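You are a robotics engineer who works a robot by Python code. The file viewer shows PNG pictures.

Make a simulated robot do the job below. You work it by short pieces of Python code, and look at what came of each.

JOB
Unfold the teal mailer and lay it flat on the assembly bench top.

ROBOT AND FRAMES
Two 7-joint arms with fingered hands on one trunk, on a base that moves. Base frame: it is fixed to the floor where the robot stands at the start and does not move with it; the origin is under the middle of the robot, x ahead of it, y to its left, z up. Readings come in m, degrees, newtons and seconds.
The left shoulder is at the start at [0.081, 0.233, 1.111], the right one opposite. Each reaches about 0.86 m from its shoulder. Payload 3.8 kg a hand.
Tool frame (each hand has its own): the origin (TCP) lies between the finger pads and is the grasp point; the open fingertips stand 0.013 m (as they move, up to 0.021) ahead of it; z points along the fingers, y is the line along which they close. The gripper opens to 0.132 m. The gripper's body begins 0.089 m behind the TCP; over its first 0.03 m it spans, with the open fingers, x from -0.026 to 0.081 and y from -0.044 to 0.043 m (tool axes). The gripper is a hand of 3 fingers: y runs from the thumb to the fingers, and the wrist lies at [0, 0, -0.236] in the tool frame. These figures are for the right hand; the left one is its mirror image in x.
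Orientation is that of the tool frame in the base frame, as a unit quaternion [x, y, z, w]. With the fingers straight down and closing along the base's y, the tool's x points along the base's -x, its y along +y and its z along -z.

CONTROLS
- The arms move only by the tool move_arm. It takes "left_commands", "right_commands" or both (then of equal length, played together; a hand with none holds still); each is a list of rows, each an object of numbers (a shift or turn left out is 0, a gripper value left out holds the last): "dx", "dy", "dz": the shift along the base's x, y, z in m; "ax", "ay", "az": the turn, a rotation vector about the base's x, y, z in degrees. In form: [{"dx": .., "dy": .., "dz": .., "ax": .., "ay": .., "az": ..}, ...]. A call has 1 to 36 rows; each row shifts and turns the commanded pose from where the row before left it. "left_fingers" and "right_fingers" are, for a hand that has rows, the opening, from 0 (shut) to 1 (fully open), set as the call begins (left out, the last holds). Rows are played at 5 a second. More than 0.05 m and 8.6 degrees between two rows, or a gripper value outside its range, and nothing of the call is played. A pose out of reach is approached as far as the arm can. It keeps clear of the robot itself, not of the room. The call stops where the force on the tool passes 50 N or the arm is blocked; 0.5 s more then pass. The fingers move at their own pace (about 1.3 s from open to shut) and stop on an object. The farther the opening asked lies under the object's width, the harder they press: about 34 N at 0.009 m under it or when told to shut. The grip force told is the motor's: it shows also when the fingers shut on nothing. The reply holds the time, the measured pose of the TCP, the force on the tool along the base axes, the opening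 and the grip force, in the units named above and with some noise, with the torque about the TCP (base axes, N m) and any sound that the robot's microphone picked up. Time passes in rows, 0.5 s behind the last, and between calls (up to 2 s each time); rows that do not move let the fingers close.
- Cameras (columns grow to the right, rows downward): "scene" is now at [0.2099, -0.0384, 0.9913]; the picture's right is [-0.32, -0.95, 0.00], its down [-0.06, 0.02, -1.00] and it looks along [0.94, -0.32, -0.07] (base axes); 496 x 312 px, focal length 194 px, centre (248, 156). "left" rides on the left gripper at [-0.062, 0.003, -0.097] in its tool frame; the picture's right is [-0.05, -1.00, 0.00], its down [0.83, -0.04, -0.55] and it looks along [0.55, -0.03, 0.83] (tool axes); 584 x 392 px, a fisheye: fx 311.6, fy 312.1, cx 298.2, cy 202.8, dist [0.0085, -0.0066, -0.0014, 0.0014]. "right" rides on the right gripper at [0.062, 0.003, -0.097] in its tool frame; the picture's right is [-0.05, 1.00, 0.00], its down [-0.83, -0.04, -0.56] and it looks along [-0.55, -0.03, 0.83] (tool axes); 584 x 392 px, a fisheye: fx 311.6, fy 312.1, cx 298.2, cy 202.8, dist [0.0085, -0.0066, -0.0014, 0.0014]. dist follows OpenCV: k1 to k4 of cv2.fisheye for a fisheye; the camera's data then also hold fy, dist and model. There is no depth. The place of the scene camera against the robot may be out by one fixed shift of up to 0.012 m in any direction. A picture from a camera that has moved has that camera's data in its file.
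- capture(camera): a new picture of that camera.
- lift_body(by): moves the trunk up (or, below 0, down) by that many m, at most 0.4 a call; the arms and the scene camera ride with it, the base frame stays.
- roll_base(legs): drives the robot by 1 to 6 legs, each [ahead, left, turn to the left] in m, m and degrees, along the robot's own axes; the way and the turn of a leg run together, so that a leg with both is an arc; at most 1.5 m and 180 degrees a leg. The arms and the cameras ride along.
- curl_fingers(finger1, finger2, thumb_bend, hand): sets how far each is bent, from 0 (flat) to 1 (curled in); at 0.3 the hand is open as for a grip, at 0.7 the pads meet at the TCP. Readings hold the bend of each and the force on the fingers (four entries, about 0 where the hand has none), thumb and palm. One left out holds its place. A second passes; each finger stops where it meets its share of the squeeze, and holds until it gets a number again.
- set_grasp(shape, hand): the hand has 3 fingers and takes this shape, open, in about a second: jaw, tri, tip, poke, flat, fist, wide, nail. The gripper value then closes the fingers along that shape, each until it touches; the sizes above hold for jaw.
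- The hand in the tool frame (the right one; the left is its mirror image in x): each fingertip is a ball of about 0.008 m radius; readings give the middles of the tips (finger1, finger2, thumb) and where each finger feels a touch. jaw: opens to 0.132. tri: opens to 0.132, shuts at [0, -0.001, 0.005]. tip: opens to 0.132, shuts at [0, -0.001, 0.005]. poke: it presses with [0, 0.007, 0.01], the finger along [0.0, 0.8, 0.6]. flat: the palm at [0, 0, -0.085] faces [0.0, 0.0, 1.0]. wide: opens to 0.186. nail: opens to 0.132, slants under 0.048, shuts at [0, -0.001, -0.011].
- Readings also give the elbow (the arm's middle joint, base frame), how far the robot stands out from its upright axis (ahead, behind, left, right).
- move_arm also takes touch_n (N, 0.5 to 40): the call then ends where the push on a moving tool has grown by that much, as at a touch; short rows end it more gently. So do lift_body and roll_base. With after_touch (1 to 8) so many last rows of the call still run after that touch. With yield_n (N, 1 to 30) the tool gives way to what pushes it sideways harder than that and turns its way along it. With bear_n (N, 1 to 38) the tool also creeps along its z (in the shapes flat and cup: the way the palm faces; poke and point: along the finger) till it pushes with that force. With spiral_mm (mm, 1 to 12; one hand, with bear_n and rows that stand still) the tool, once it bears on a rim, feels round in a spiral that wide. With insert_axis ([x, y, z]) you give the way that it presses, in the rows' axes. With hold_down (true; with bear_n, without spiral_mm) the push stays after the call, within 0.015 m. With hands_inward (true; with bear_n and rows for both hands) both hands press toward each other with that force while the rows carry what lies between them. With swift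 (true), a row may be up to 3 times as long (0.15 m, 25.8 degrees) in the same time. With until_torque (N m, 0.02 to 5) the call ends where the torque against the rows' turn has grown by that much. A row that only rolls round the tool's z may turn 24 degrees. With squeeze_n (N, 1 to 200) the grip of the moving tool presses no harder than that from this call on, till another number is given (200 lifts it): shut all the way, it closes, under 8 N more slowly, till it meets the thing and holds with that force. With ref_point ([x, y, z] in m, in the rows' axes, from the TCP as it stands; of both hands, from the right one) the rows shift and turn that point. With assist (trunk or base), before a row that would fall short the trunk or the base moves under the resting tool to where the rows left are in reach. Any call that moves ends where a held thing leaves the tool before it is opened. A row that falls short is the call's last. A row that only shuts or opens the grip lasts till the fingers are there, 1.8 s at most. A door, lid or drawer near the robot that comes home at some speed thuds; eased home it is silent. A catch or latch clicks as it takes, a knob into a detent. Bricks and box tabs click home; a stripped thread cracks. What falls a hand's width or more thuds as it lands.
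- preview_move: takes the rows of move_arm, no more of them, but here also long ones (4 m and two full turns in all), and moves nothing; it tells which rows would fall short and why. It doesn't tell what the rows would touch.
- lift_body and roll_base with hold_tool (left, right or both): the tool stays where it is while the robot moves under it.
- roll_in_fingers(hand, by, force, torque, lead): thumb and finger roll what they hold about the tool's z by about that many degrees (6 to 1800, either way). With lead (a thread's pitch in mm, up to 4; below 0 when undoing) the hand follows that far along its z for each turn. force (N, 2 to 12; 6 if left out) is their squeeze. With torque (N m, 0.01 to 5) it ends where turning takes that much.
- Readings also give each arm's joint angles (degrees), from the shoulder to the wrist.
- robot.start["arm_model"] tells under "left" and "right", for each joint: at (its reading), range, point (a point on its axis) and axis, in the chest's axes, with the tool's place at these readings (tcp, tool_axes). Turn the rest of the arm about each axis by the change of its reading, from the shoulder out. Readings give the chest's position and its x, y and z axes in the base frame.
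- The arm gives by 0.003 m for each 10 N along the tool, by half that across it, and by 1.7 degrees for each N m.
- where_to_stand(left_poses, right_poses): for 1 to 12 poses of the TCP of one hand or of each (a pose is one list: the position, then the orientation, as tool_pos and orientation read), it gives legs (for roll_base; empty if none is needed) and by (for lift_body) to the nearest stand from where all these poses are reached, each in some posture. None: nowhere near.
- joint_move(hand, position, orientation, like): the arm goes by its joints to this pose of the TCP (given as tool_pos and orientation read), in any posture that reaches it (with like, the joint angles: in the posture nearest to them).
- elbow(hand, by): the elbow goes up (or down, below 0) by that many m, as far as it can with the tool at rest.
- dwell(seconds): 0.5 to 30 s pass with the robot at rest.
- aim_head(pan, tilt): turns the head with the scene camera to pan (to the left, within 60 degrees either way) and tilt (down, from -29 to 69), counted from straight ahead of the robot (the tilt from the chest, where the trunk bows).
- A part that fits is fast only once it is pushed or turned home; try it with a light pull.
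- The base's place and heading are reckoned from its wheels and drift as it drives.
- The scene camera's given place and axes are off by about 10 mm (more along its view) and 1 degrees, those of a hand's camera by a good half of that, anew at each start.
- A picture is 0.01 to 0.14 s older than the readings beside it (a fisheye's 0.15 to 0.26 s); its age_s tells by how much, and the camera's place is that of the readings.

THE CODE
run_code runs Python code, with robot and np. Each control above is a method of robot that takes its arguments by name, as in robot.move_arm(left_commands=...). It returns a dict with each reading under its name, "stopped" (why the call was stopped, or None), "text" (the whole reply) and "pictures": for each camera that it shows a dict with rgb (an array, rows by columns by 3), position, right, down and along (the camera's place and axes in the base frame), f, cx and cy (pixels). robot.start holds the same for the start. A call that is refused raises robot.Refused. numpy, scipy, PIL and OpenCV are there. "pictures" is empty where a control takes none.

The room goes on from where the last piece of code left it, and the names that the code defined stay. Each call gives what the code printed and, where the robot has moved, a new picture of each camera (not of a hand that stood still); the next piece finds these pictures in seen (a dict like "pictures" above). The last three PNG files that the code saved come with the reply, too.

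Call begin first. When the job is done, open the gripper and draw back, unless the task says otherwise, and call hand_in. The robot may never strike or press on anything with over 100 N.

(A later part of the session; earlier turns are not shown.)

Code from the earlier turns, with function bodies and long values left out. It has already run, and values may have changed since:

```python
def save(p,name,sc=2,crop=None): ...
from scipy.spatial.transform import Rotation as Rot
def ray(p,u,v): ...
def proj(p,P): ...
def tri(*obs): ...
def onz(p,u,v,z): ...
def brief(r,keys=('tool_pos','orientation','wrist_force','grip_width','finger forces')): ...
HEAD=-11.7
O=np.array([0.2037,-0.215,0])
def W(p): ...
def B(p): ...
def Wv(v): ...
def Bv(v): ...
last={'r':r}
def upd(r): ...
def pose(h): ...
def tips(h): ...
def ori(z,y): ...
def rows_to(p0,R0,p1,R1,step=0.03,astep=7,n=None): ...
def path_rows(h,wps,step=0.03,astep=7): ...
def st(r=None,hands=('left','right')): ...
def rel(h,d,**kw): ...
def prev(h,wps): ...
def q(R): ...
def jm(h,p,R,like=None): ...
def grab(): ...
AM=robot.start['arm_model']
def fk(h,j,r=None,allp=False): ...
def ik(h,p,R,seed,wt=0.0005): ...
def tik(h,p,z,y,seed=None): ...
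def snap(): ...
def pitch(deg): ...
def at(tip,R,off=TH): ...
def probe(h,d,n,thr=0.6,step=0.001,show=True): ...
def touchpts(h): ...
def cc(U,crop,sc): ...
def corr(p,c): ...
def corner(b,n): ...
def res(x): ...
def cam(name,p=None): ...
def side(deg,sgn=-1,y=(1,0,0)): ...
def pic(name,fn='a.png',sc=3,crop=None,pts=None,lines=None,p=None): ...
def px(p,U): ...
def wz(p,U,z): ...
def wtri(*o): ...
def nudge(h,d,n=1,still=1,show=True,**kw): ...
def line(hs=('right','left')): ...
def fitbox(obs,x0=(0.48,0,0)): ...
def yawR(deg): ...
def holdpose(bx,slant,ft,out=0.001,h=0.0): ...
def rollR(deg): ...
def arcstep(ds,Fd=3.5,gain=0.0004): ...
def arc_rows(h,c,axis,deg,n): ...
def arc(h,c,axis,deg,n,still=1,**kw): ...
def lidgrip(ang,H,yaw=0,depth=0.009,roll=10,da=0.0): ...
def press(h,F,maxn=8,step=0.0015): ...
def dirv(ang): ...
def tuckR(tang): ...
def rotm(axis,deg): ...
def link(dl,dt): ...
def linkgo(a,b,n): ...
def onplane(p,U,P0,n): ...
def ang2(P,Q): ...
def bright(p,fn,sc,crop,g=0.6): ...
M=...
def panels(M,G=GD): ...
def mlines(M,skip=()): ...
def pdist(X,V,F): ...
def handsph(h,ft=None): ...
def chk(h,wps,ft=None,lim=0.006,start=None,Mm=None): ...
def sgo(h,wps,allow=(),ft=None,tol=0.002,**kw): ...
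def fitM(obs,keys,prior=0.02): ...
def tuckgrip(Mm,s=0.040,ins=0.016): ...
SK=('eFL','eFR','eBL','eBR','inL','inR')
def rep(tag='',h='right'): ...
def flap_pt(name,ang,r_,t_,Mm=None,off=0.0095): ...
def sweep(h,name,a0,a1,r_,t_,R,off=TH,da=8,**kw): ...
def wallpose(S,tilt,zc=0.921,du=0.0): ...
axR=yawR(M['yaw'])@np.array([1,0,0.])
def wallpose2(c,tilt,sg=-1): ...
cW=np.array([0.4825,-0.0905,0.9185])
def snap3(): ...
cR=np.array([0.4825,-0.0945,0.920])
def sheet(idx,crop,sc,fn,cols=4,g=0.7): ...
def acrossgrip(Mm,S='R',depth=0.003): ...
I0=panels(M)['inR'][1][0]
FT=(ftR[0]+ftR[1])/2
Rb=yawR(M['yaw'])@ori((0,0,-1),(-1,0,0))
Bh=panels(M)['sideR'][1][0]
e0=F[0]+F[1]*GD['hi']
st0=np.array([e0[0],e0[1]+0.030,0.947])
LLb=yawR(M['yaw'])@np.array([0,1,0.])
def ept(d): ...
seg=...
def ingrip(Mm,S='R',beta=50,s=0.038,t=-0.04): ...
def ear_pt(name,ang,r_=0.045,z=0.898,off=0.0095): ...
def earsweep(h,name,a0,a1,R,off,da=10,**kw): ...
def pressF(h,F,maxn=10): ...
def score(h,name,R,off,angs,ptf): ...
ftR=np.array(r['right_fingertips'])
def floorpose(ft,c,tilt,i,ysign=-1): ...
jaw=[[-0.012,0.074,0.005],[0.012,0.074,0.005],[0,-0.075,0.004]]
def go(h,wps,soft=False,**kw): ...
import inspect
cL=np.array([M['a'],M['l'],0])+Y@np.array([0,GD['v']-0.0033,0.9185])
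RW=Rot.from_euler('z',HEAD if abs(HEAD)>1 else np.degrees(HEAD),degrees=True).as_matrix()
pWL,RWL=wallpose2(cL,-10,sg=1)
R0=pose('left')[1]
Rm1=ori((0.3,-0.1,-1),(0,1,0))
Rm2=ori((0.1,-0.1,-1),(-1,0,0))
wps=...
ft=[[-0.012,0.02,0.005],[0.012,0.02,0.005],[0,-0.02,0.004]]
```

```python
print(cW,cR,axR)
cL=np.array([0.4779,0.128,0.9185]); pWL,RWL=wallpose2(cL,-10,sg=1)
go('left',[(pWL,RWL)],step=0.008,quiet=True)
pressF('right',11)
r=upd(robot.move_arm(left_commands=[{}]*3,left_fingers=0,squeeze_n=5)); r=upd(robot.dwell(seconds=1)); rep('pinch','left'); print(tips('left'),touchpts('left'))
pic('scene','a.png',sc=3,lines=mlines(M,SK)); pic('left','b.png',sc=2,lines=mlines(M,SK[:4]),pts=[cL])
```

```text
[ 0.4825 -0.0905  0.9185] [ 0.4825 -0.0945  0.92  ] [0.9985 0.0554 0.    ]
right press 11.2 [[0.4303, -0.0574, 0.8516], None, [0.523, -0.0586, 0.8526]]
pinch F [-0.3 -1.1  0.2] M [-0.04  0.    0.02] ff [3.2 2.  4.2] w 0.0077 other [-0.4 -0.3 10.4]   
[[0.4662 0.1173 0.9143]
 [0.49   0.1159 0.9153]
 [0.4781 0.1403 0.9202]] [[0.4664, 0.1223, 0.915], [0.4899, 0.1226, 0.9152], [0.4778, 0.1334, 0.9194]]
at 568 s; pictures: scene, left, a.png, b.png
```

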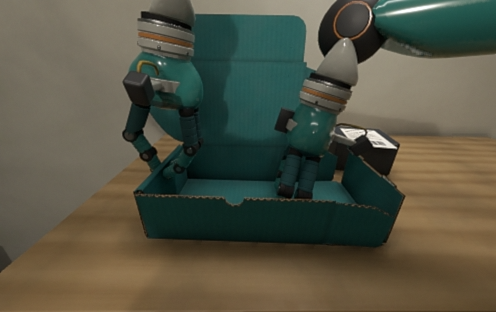

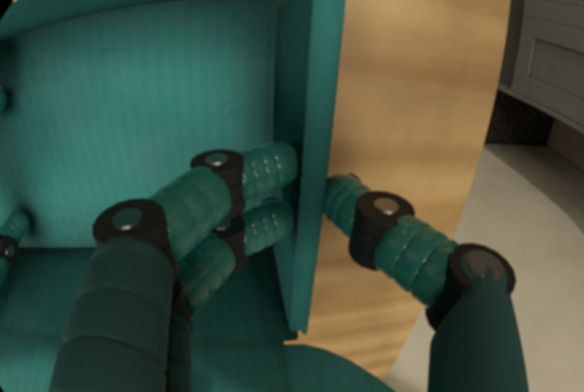

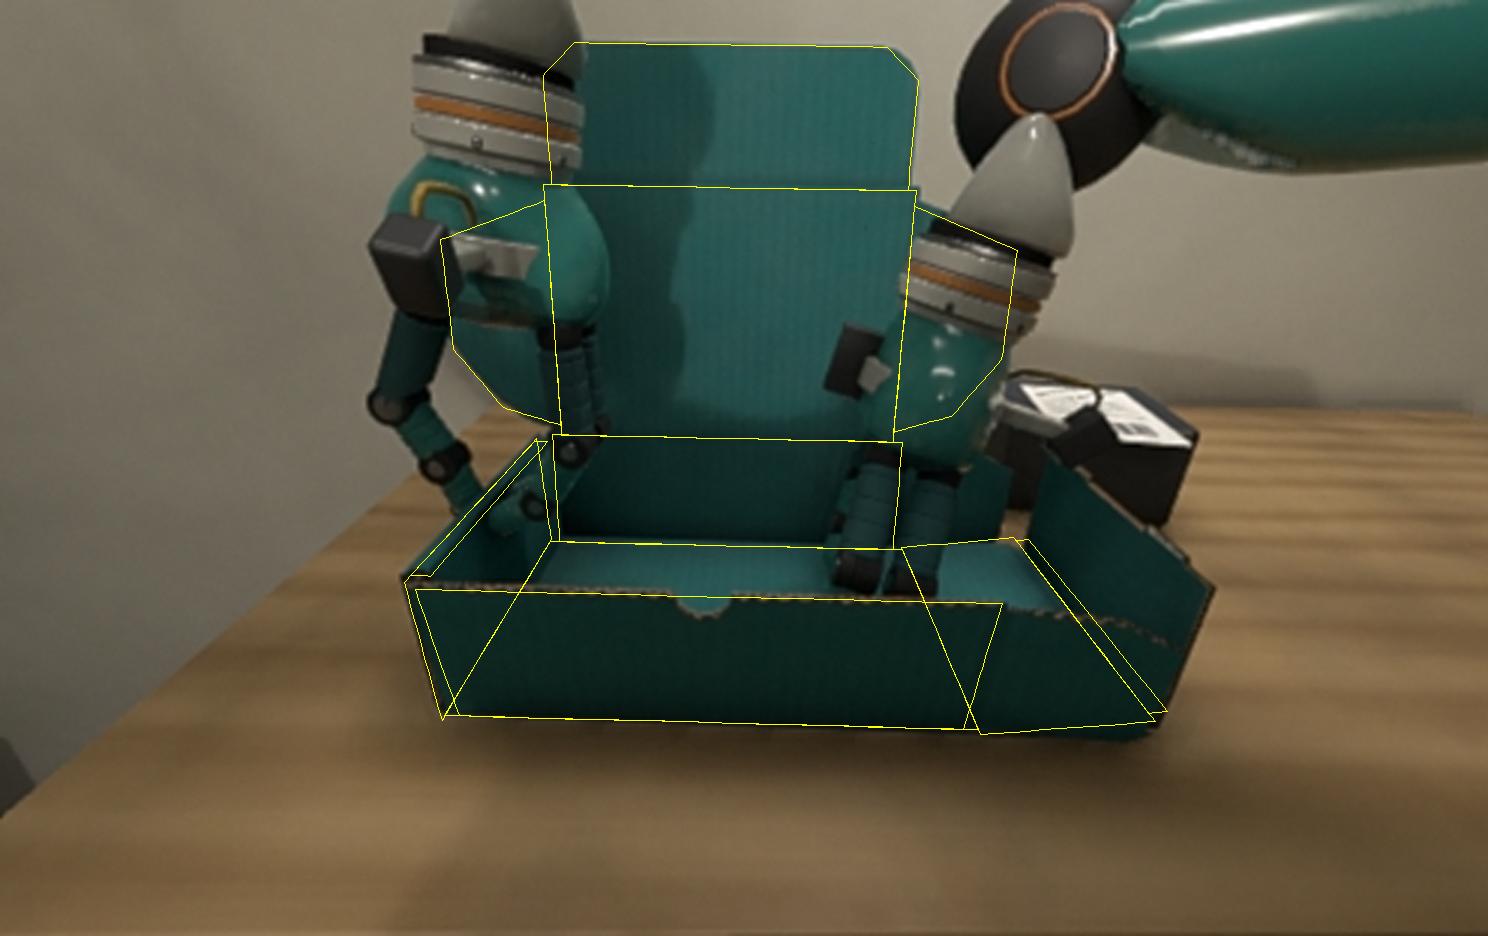

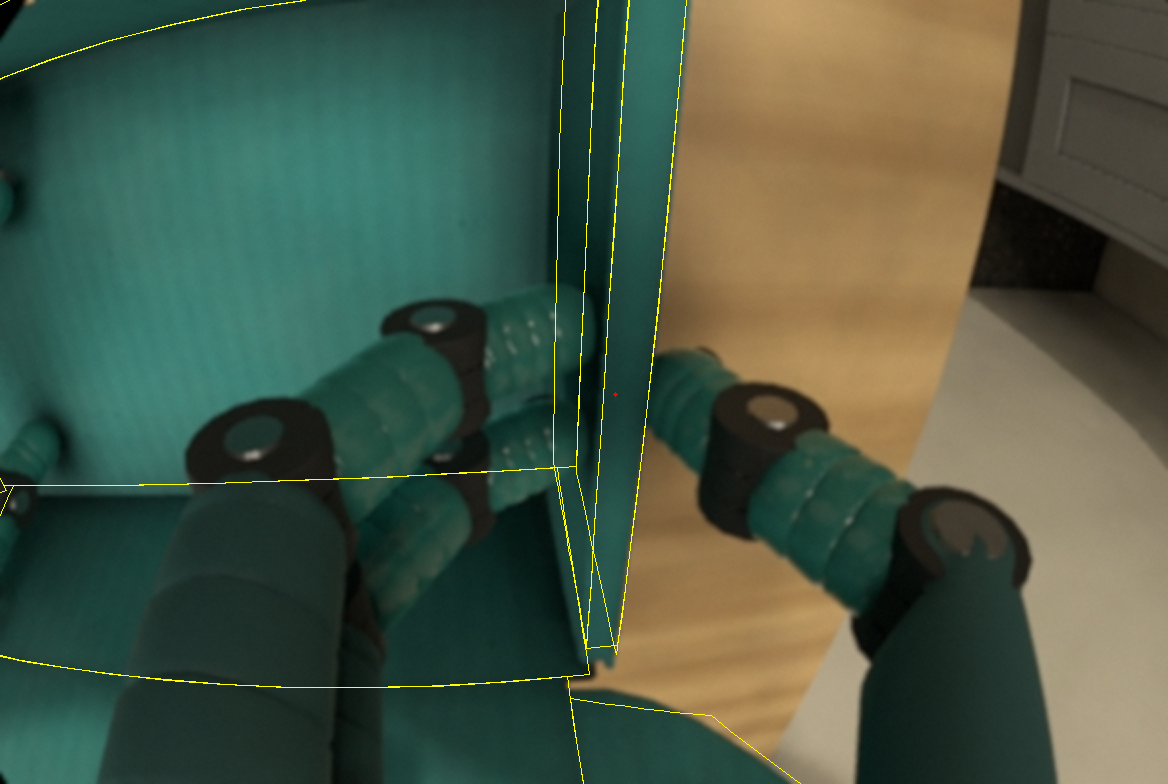

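```python
axL=yawR(M['yaw'])[:,0]; cPL=np.array([0.478,0.132,0.92])
r=upd(robot.move_arm(left_commands=[{}]*4,left_fingers=0,squeeze_n=30)); rep('sq','left')
FR=[];tot=0
for i in range(6):
    arc('left',cPL,axL,-6,2);tot+=6; rep('%d'%tot,'left'); snap3()
    if abs(Wv(last['r']['left_moment'])[0])>0.9 or last['r']['stopped']: break
print(tips('left'),touchpts('left'))
sheet(2,(150,0,450,392),1.5,'a.png',cols=3); sheet(0,(90,100,290,260),2.2,'b.png',cols=3)
```

```text
sq F [-0.4 -1.   0.2] M [-0.09  0.02  0.02] ff [13.8 12.6 26.1] w 0.0076 other [-1.5 -0.9  9.8]   
6 F [-1.4 -0.4  0.5] M [-0.02  0.02 -0.02] ff [14.4 13.4 26.9] w 0.0081 other [-0.   0.2 11.3]   
12 F [0.1 0.8 0.3] M [ 0.05  0.01 -0.01] ff [13.9 12.7 27.1] w 0.0081 other [-1.4 -0.9 10.5]   
18 F [ 0.8  1.6 -2.1] M [ 0.09  0.05 -0.01] ff [14.4 12.6 29. ] w 0.0081 other [-1.3 -0.7 12.9]   
24 F [ 1.1  1.9 -2.2] M [0.18 0.02 0.  ] ff [15.3 13.3 30.7] w 0.0078 other [-1.4 -0.5 11.8]   
30 F [ 0.3  1.8 -3.6] M [ 0.29 -0.01  0.01] ff [16.8 14.5 33.5] w 0.0071 other [-2.8 -0.7 11.5]   
36 F [ 0.8  2.  -3.8] M [ 0.38 -0.03  0.02] ff [19.1 16.8 36.8] w 0.007 other [-0.3  0.3 11.6]   
[[0.4644 0.1186 0.9242]
 [0.4886 0.1175 0.9243]
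 [0.4768 0.1378 0.9183]] [[0.4654, 0.122, 0.9246], [0.4885, 0.1222, 0.9241], [0.4781, 0.1331, 0.9198]]
at 575 s; pictures: scene, left, a.png, b.png
```

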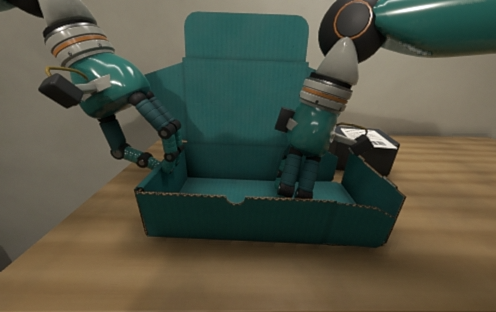

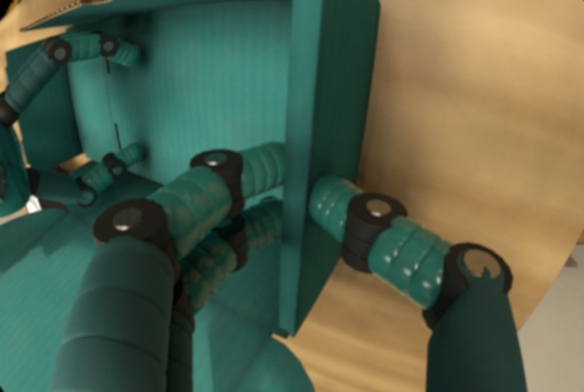

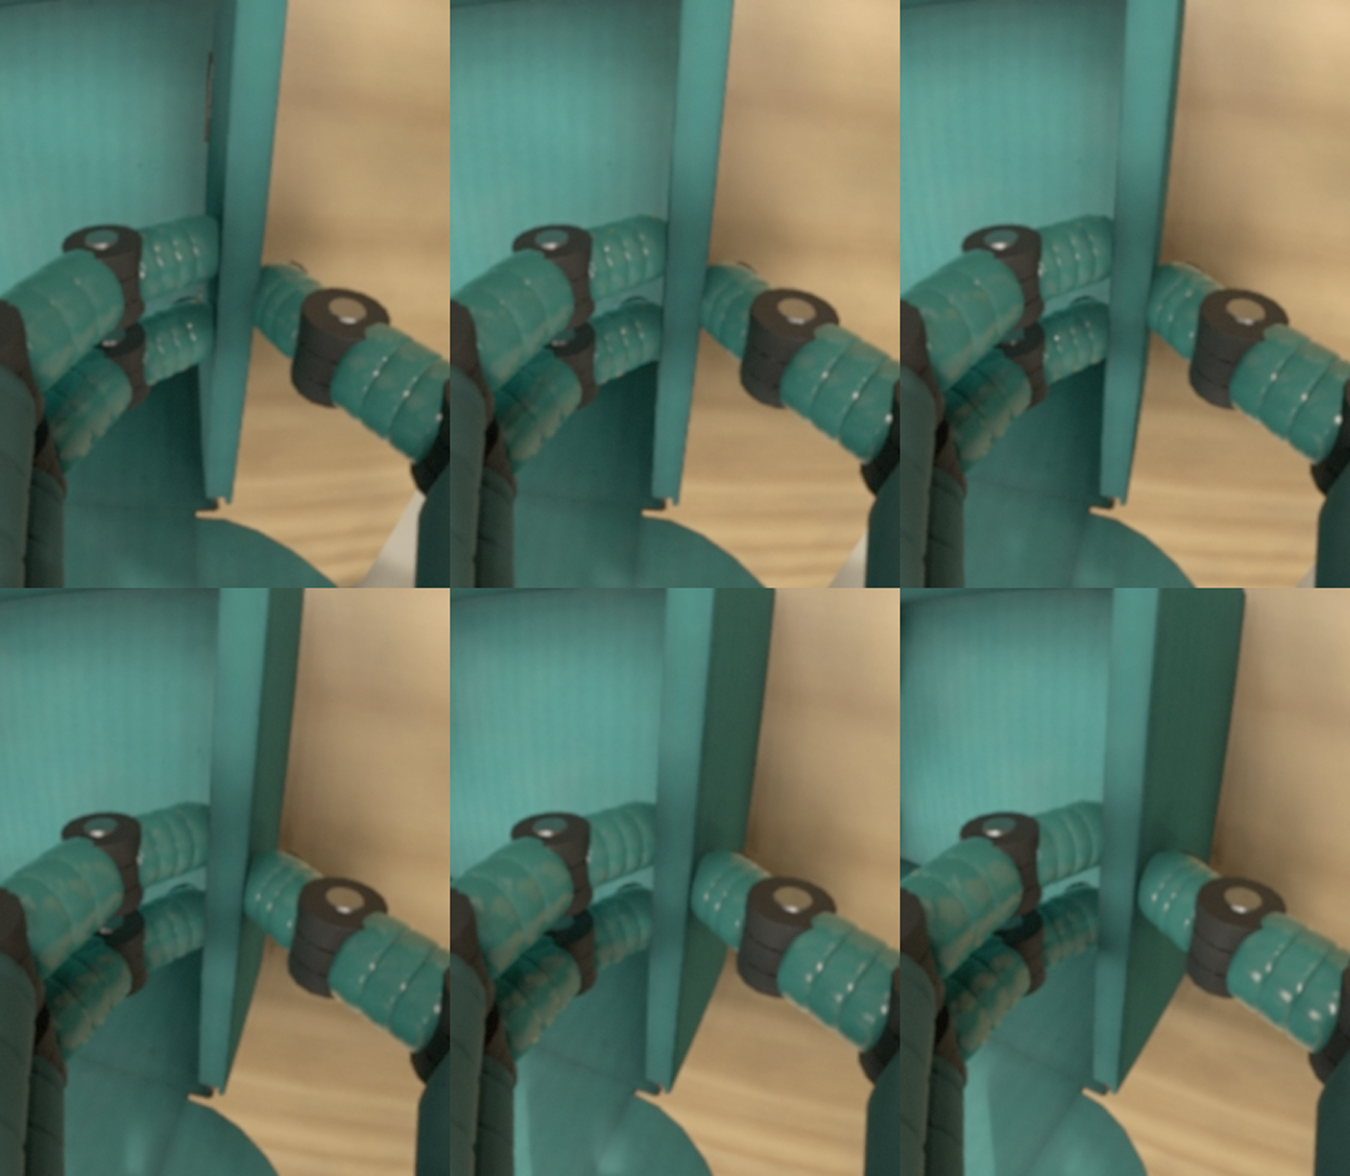

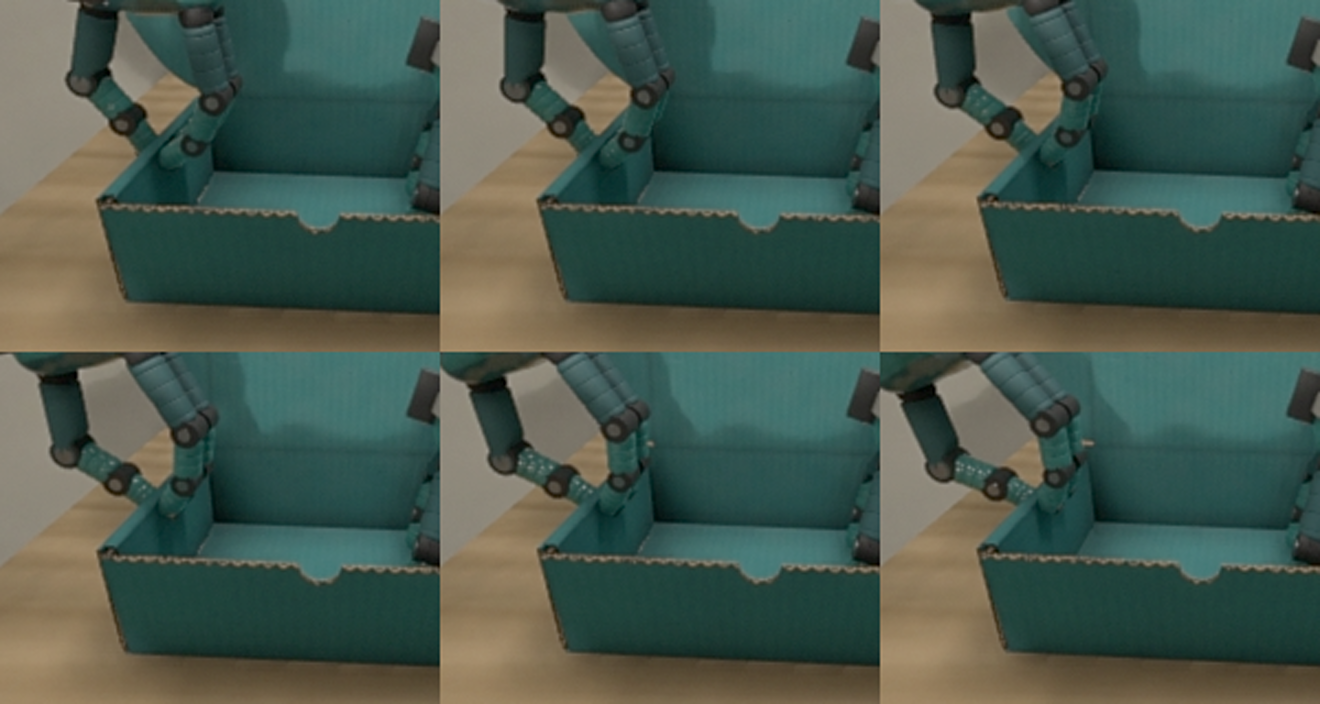

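```python
FR=[];pm=0.38
for i in range(6):
    arc('left',cPL,axL,-4,2);tot+=4; rep('tilt %d'%(tot-10),'left'); snap3(); print(touchpts('left'))
    m=Wv(last['r']['left_moment'])[0]
    if m>1.0 or last['r']['stopped'] or m<pm-0.15: break
    pm=m
print(tips('left'),touchpts('left'))
sheet(2,(150,0,450,392),1.5,'a.png',cols=3); sheet(0,(90,100,290,260),2.2,'b.png',cols=3)
```

```text
tilt 30 F [-0.1  0.5 -4.8] M [0.48 0.05 0.  ] ff [21.2 19.2 41.3] w 0.007 other [-1.1 -0.8 11.1]   
[[0.4676, 0.1211, 0.9252], [0.4896, 0.121, 0.9261], [0.4781, 0.1304, 0.9182]]
tilt 34 F [ 0.5  0.9 -4.5] M [ 0.52 -0.01  0.01] ff [23.4 20.  44.3] w 0.0065 other [ 0.3 -0.3 12. ]   
[[0.4669, 0.1222, 0.9248], [0.4904, 0.1217, 0.9255], [0.4792, 0.1316, 0.9176]]
tilt 38 F [ 0.3  1.7 -4.5] M [ 0.77 -0.05  0.03] ff [26.6 22.4 50.8] w 0.0068 other [-1.6 -1.9 12.5]   
[[0.4671, 0.1227, 0.9258], [0.4907, 0.1218, 0.9263], [0.4777, 0.1323, 0.9147]]
tilt 42 F [-1.  -0.9  3.6] M [0.25 0.   0.05] ff [17.1 14.9 30.8] w 0.0072 other [-1.2  0.9 10.4]   
[[0.4676, 0.1255, 0.9284], [0.4911, 0.1262, 0.9281], [0.4784, 0.133, 0.9156]]
[[0.4664 0.1225 0.9301]
 [0.4914 0.1219 0.931 ]
 [0.4786 0.1384 0.9162]] [[0.4676, 0.1255, 0.9284], [0.4911, 0.1262, 0.9281], [0.4784, 0.133, 0.9156]]
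at 579 s; pictures: scene, left, a.png, b.png
```

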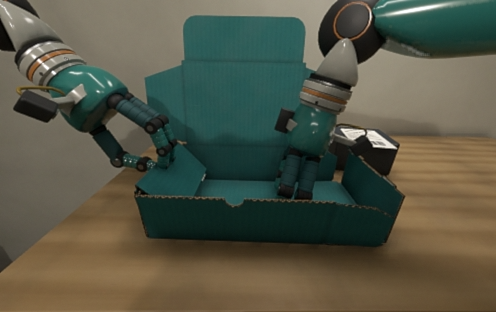

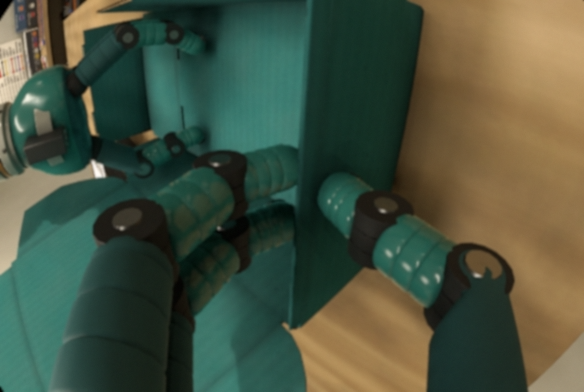

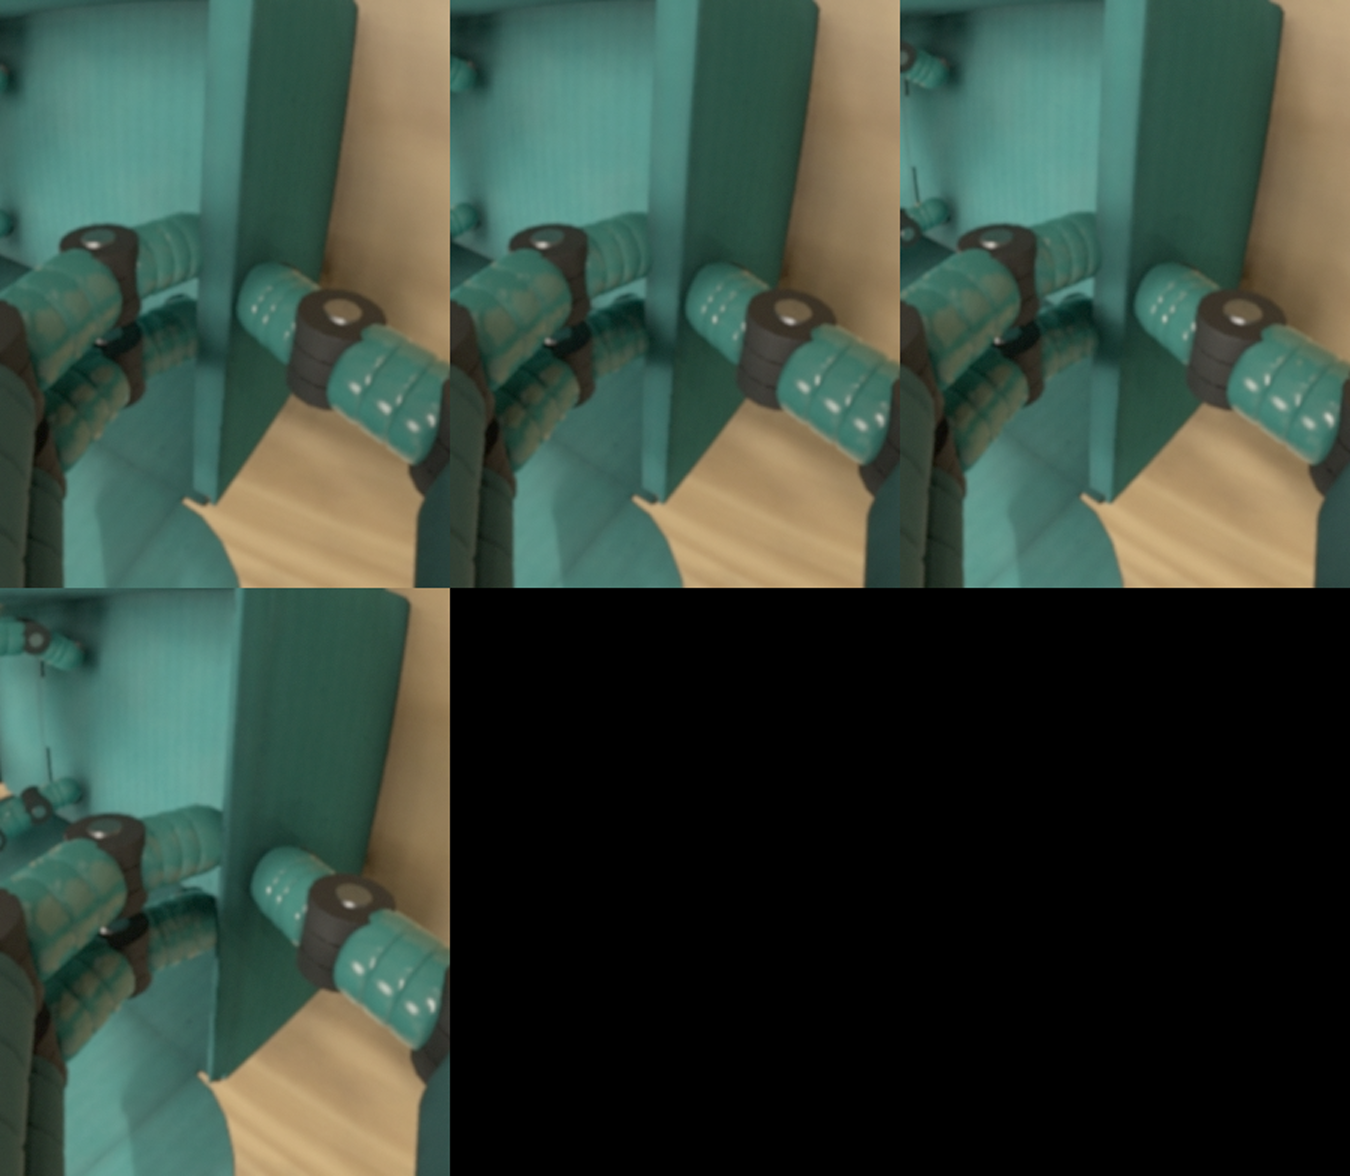

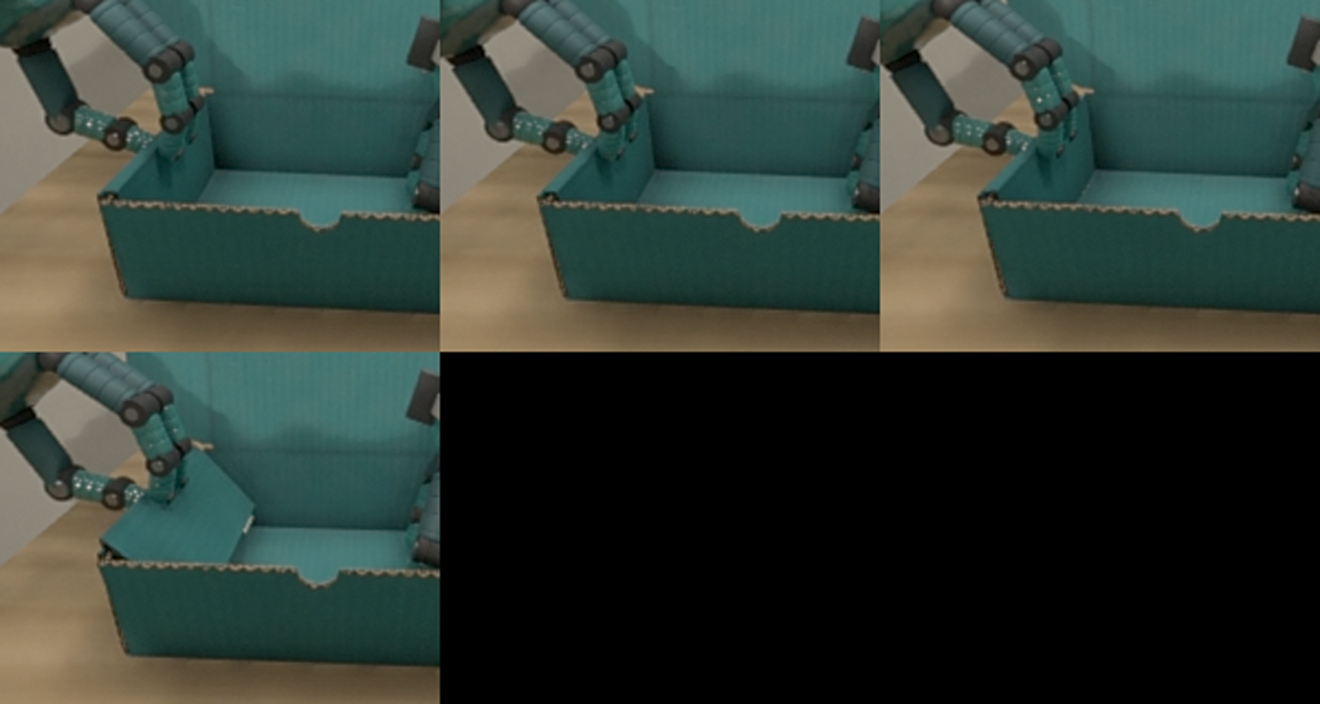

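```python
r=upd(robot.move_arm(left_commands=[{}]*4,left_fingers=0.22,squeeze_n=5)); rep('open','left')
p,R=pose('left')
go('left',[(p-R[:,2]*0.025+np.array([0,0,0.005]),R),(p-R[:,2]*0.04+np.array([0,0,0.04]),R)],step=0.01,quiet=True)
M.update(spL=45,inL=88)
pS=pic('scene','a.png',sc=5,crop=(110,110,290,250),lines=mlines(M,SK[:4])); pL=pic('left','b.png',sc=2,lines=mlines(M,SK[:4])); pR=pic('right','c.png',sc=2,lines=mlines(M,SK[:4]))
```

```text
open F [-0.9 -0.9 -0.5] M [0.01 0.   0.  ] ff [0.1 0.  0.1] w 0.0292 other [ 0.3 -0.4 10.6]
at 583 s; pictures: scene, left, a.png, b.png, c.png
```

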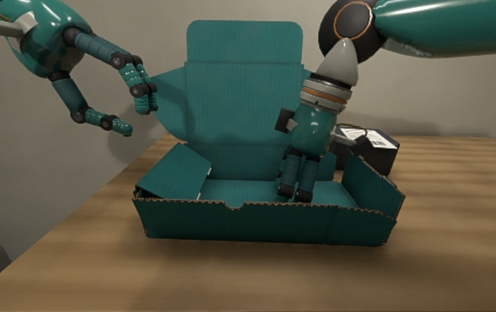

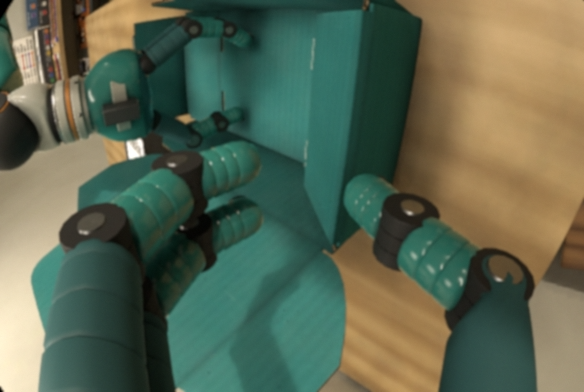

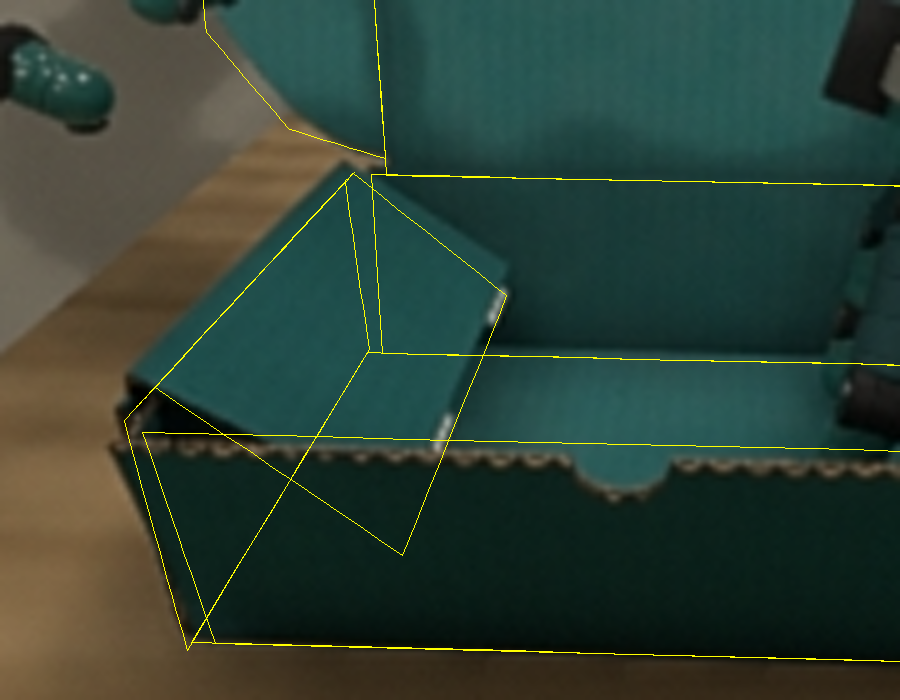

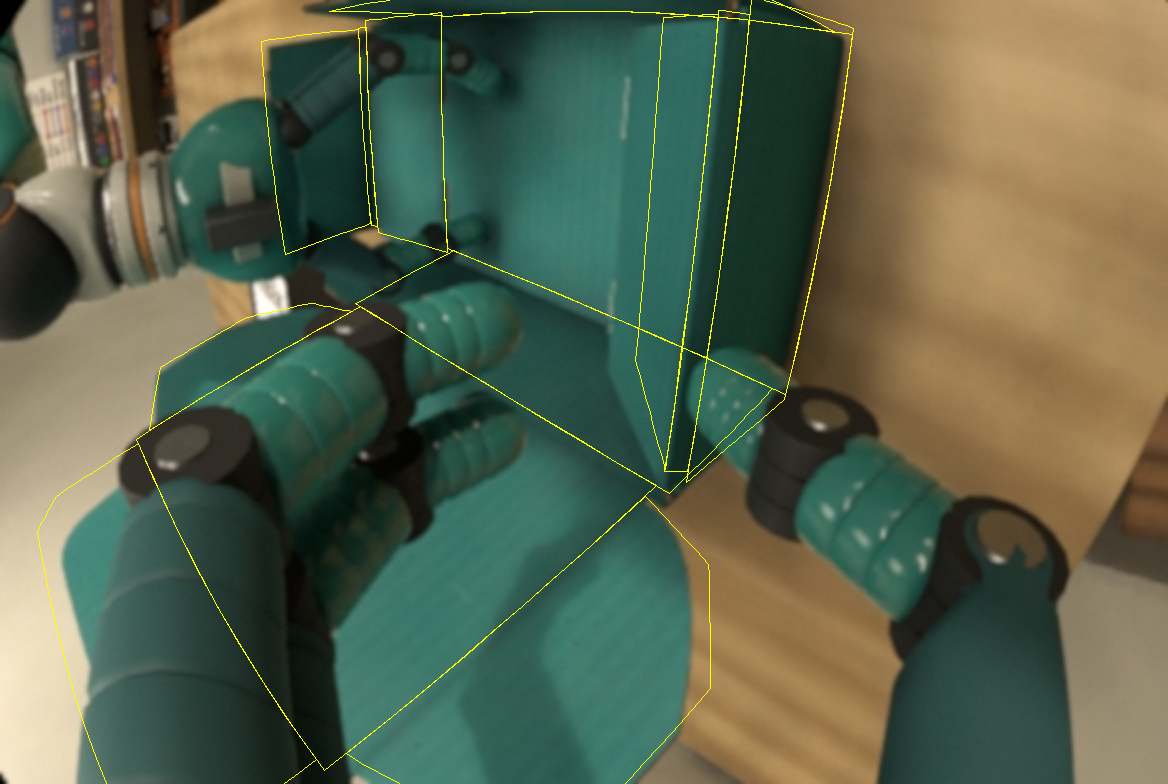

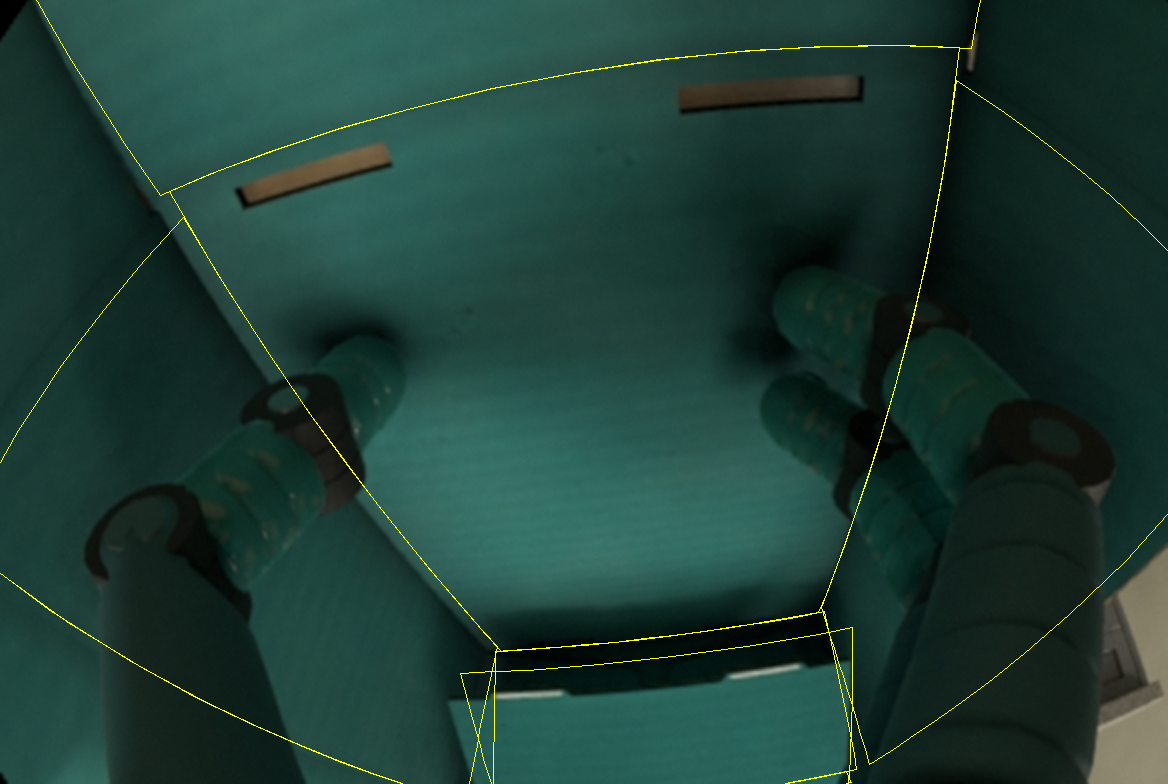

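```python
fitM([(pS,'inL',1,(508,266)),(pS,'inL',0,(347,164)),(pS,'inL',3,(132,380)),(pL,'inL',1,(610,372)),(pL,'inL',2,(636,26)),(pR,'inL',1,(449,703)),(pR,'inL',2,(850,660)),(pS,'front',(1,2),(400,455)),(pS,'front',(1,2),(800,467))],['sideL','spL','inL','front'])
pS=pic('scene','a.png',sc=3,lines=mlines(M,SK[:4]))
print(ftR if 'ftR' in globals() else None); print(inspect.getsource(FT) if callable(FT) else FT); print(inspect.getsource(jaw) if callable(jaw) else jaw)
print(I0, Bh, Rb, e0, st0, LLb)
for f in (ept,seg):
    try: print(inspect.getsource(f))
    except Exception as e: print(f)
```

```text
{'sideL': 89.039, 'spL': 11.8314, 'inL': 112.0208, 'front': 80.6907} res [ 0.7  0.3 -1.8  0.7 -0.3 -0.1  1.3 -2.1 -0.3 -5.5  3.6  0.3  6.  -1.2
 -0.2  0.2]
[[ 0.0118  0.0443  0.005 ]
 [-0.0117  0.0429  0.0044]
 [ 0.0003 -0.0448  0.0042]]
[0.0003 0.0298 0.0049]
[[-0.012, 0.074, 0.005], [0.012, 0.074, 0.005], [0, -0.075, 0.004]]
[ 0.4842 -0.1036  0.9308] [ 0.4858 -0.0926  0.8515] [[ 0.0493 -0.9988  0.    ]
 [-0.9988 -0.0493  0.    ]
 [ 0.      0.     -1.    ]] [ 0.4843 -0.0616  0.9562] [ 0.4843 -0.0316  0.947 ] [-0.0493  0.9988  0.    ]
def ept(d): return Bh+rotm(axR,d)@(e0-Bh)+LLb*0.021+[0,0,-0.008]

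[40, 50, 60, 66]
at 583 s; pictures: a.png
```

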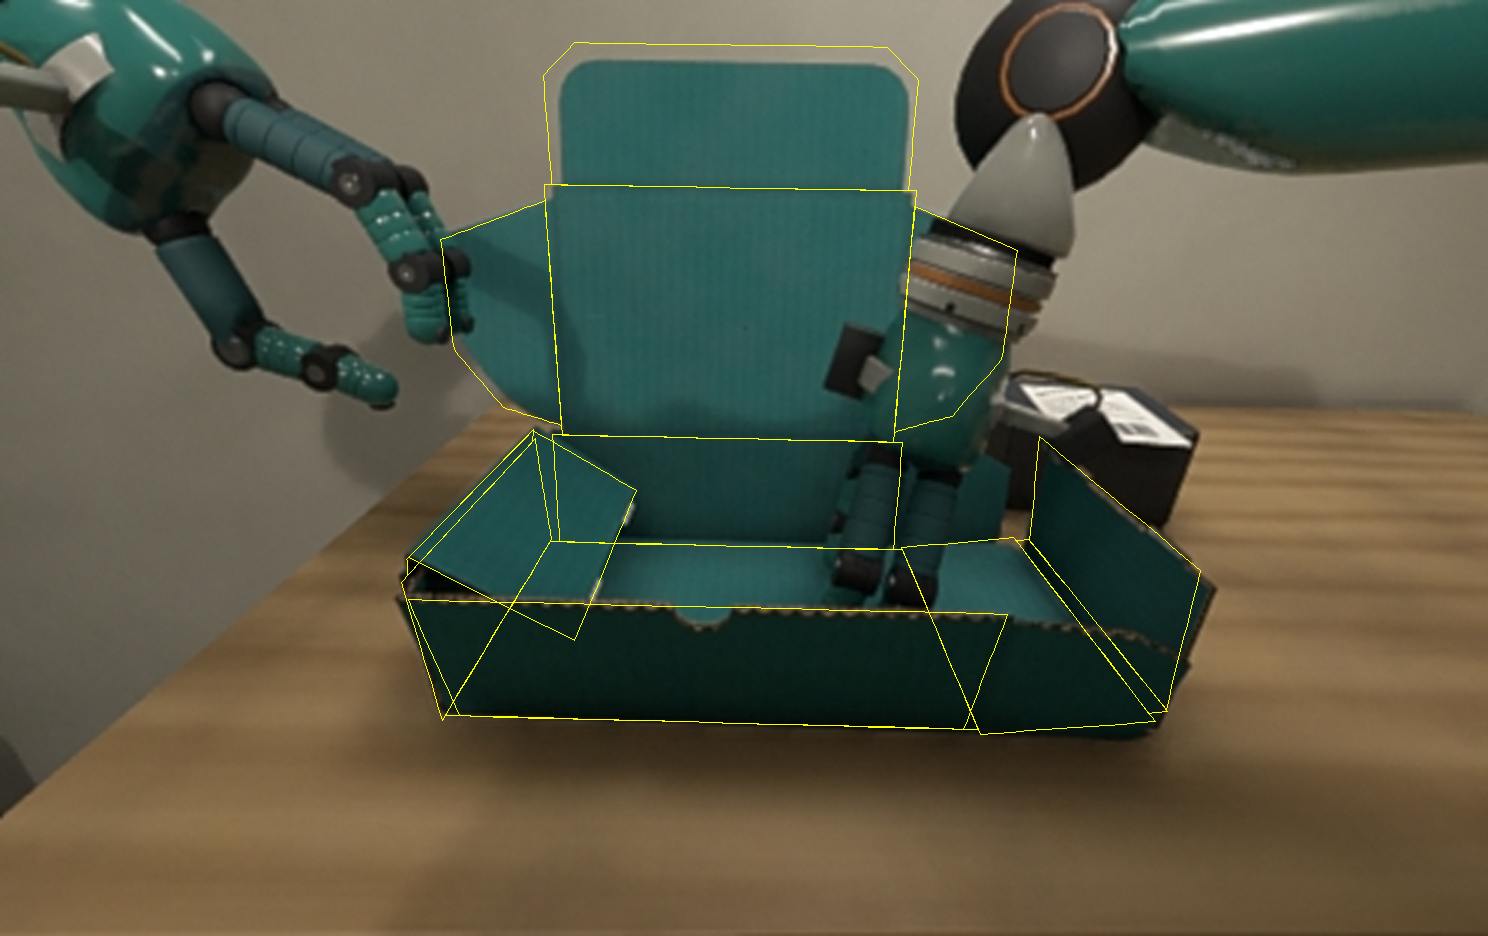

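```python
M['back']=75
fitM([(pS,'tuck',(2,3),(735,60)),(pS,'tuck',(0,1),(908,120)),(pS,'tuck',(4,5),(560,120))],['back'])
def ftw(w): 
    y=0.008+w*0.066
    return [[-0.012,y,0.005],[0.012,y,0.005],[0,-y-0.001,0.004]]
for d in (0,8,15):
    Mm=dict(M); p,R=acrossgrip(Mm,'L'); R=rotm(axL,-d)@R
    print(d,p,R[:,2].round(2),chk('left',[(p,R)],ft=ftw(0.72),start=(p-R[:,2]*0.03,R),lim=0.03))
    j=tik('left',p.round(3),R[:,2].round(2),R[:,1].round(2),seed=last['r']['left_joint angles'])
p,R=acrossgrip(M,'L')
prev('left',[(p-R[:,2]*0.03,R),(p,R)])
print(W(last['r']['right_elbow']), fk('right',last['r']['right_joint angles'],allp=True))
```

```text
{'back': 75.9869} res [ 0.5  0.2 -1. ]
0 [0.4774 0.1012 0.9141] [ 0.01  0.54 -0.84] {'sideL': (0.015, 'tip2', 'wp0 1.00'), 'spL': (0.0116, 'tip2', 'wp0 1.00'), 'inL': (0.0098, 'tip0', 'wp0 1.00'), 'eFL': (0.0199, 'f2.2', 'wp0 1.00'), 'eBL': (0.0221, 'f2.2', 'wp0 1.00'), 'other': (-0.0221, 'wrist', 'wp0 0.25'), 'base': (0.0187, 'tip0', 'wp0 1.00'), 'bench': (0.0217, 'tip0', 'wp0 1.00')}
left [0.477 0.101 0.914] [ 0.01  0.54 -0.84] [-0.01 -0.84 -0.54] j [ 114.   21. -115.   76.  -75.   86.  159.] err 0.000 0.0 margin 13 elbow [0.34 0.19 1.27] wrist [ 0.47 -0.03  1.11]
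8 [0.4774 0.1012 0.9141] [ 0.01  0.42 -0.91] {'sideL': (0.0135, 'tip2', 'wp0 1.00'), 'spL': (0.0116, 'f2.2', 'wp0 1.00'), 'inL': (0.0103, 'tip0', 'wp0 1.00'), 'eFL': (0.0198, 'f2.2', 'wp0 1.00'), 'eBL': (0.0227, 'f2.2', 'wp0 0.75'), 'other': (0.0145, 'wrist', 'wp0 0.50'), 'base': (0.0251, 'tip0', 'wp0 1.00'), 'bench': (0.0281, 'tip0', 'wp0 1.00')}
left [0.477 0.101 0.914] [ 0.01  0.42 -0.91] [-0.02 -0.91 -0.42] j [ 112.   27. -110.   81.  -76.   82.  158.] err 0.000 0.0 margin 14 elbow [0.34 0.23 1.27] wrist [0.47 0.   1.13]
15 [0.4774 0.1012 0.9141] [ 0.01  0.31 -0.95] {'sideL': (0.0134, 'f2.2', 'wp0 1.00'), 'spL': (0.0124, 'f2.2', 'wp0 0.75'), 'inL': (0.0122, 'tip0', 'wp0 1.00'), 'eFL': (0.0206, 'f2.2', 'wp0 0.75'), 'eBL': (0.0235, 'f2.2', 'wp0 0.75')}
left [0.477 0.101 0.914] [ 0.01  0.31 -0.95] [-0.02 -0.95 -0.31] j [ 110.   33. -107.   85.  -78.   79.  158.] err 0.000 0.0 margin 14 elbow [0.34 0.26 1.27] wrist [0.47 0.03 1.14]
every row is in reach
left fingertips at the last pose, as now bent (base frame): [[0.678, -0.225, 0.896], [0.701, -0.229, 0.896], [0.698, -0.189, 0.922]]
[ 0.3184 -0.3641  1.1309] [array([ 0.0051, -0.1728,  1.1764]), array([ 0.0272, -0.237 ,  1.1888]), array([ 0.1107, -0.283 ,  1.1722]), array([ 0.3191, -0.3641,  1.1303]), array([ 0.3872, -0.2927,  1.1162]), array([ 0.477 , -0.1123,  1.0972]), array([ 0.4768, -0.0981,  1.0441])]
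at 583 s; pictures: scene
```

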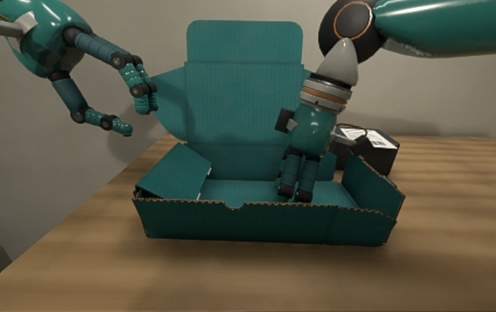

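```python
T=tips('right'); c=(T[0]+T[2])/2; axr=(T[2]-T[0])/np.linalg.norm(T[2]-T[0]); print(c,axr)
p,R=pose('right'); Q=rotm(axr,10); w=(c+Q@(p-c),Q@R)
print(chk('right',[w],lim=0.02))
arc('right',c,axr,10,4); pressF('right',10)
p,R=acrossgrip(M,'L'); R=rotm(axL,-2)@R
pl,Rl=pose('left')
Rv=rotm(axL,-25)@R
wps=[((0.478,0.135,0.995),Rv),(p-R[:,2]*0.02+np.array([0,0.008,0.012]),R),(p,R)]
print(chk('left',wps,ft=ftw(0.72),lim=0.02))
sgo('left',wps[:1],fingers=0.72,ft=ftw(0.72),maxturn=70,quiet=True)
sgo('left',wps[1:2],quiet=True,step=0.01)
pS=pic('scene','a.png',sc=3,lines=mlines(M,SK[:4])); pL=pic('left','b.png',sc=2,lines=mlines(M,SK[:4]))
```

```text
[ 0.4761 -0.0546  0.8621] [ 1.     -0.0075  0.0018]
{'base': (0.001, 'tip0', 'wp0 0.33'), 'front': (0.0191, 'f0.1', 'wp0 1.00'), 'back': (0.0182, 'f2.1', 'wp0 1.00'), 'inR': (-0.0066, 'cam', 'wp0 1.00'), 'bench': (0.004, 'tip0', 'wp0 0.33')}
right press 11.7 [[0.4295, -0.0574, 0.8518], None, [0.5244, -0.059, 0.852]]
{'inL': (0.0071, 'tip0', 'wp2 0.75'), 'spL': (0.0117, 'tip2', 'wp2 1.00'), 'sideL': (0.0145, 'tip2', 'wp2 1.00'), 'eFL': (0.0198, 'f2.2', 'wp2 1.00')}
at 589 s; pictures: scene, right, left, a.png, b.png
```

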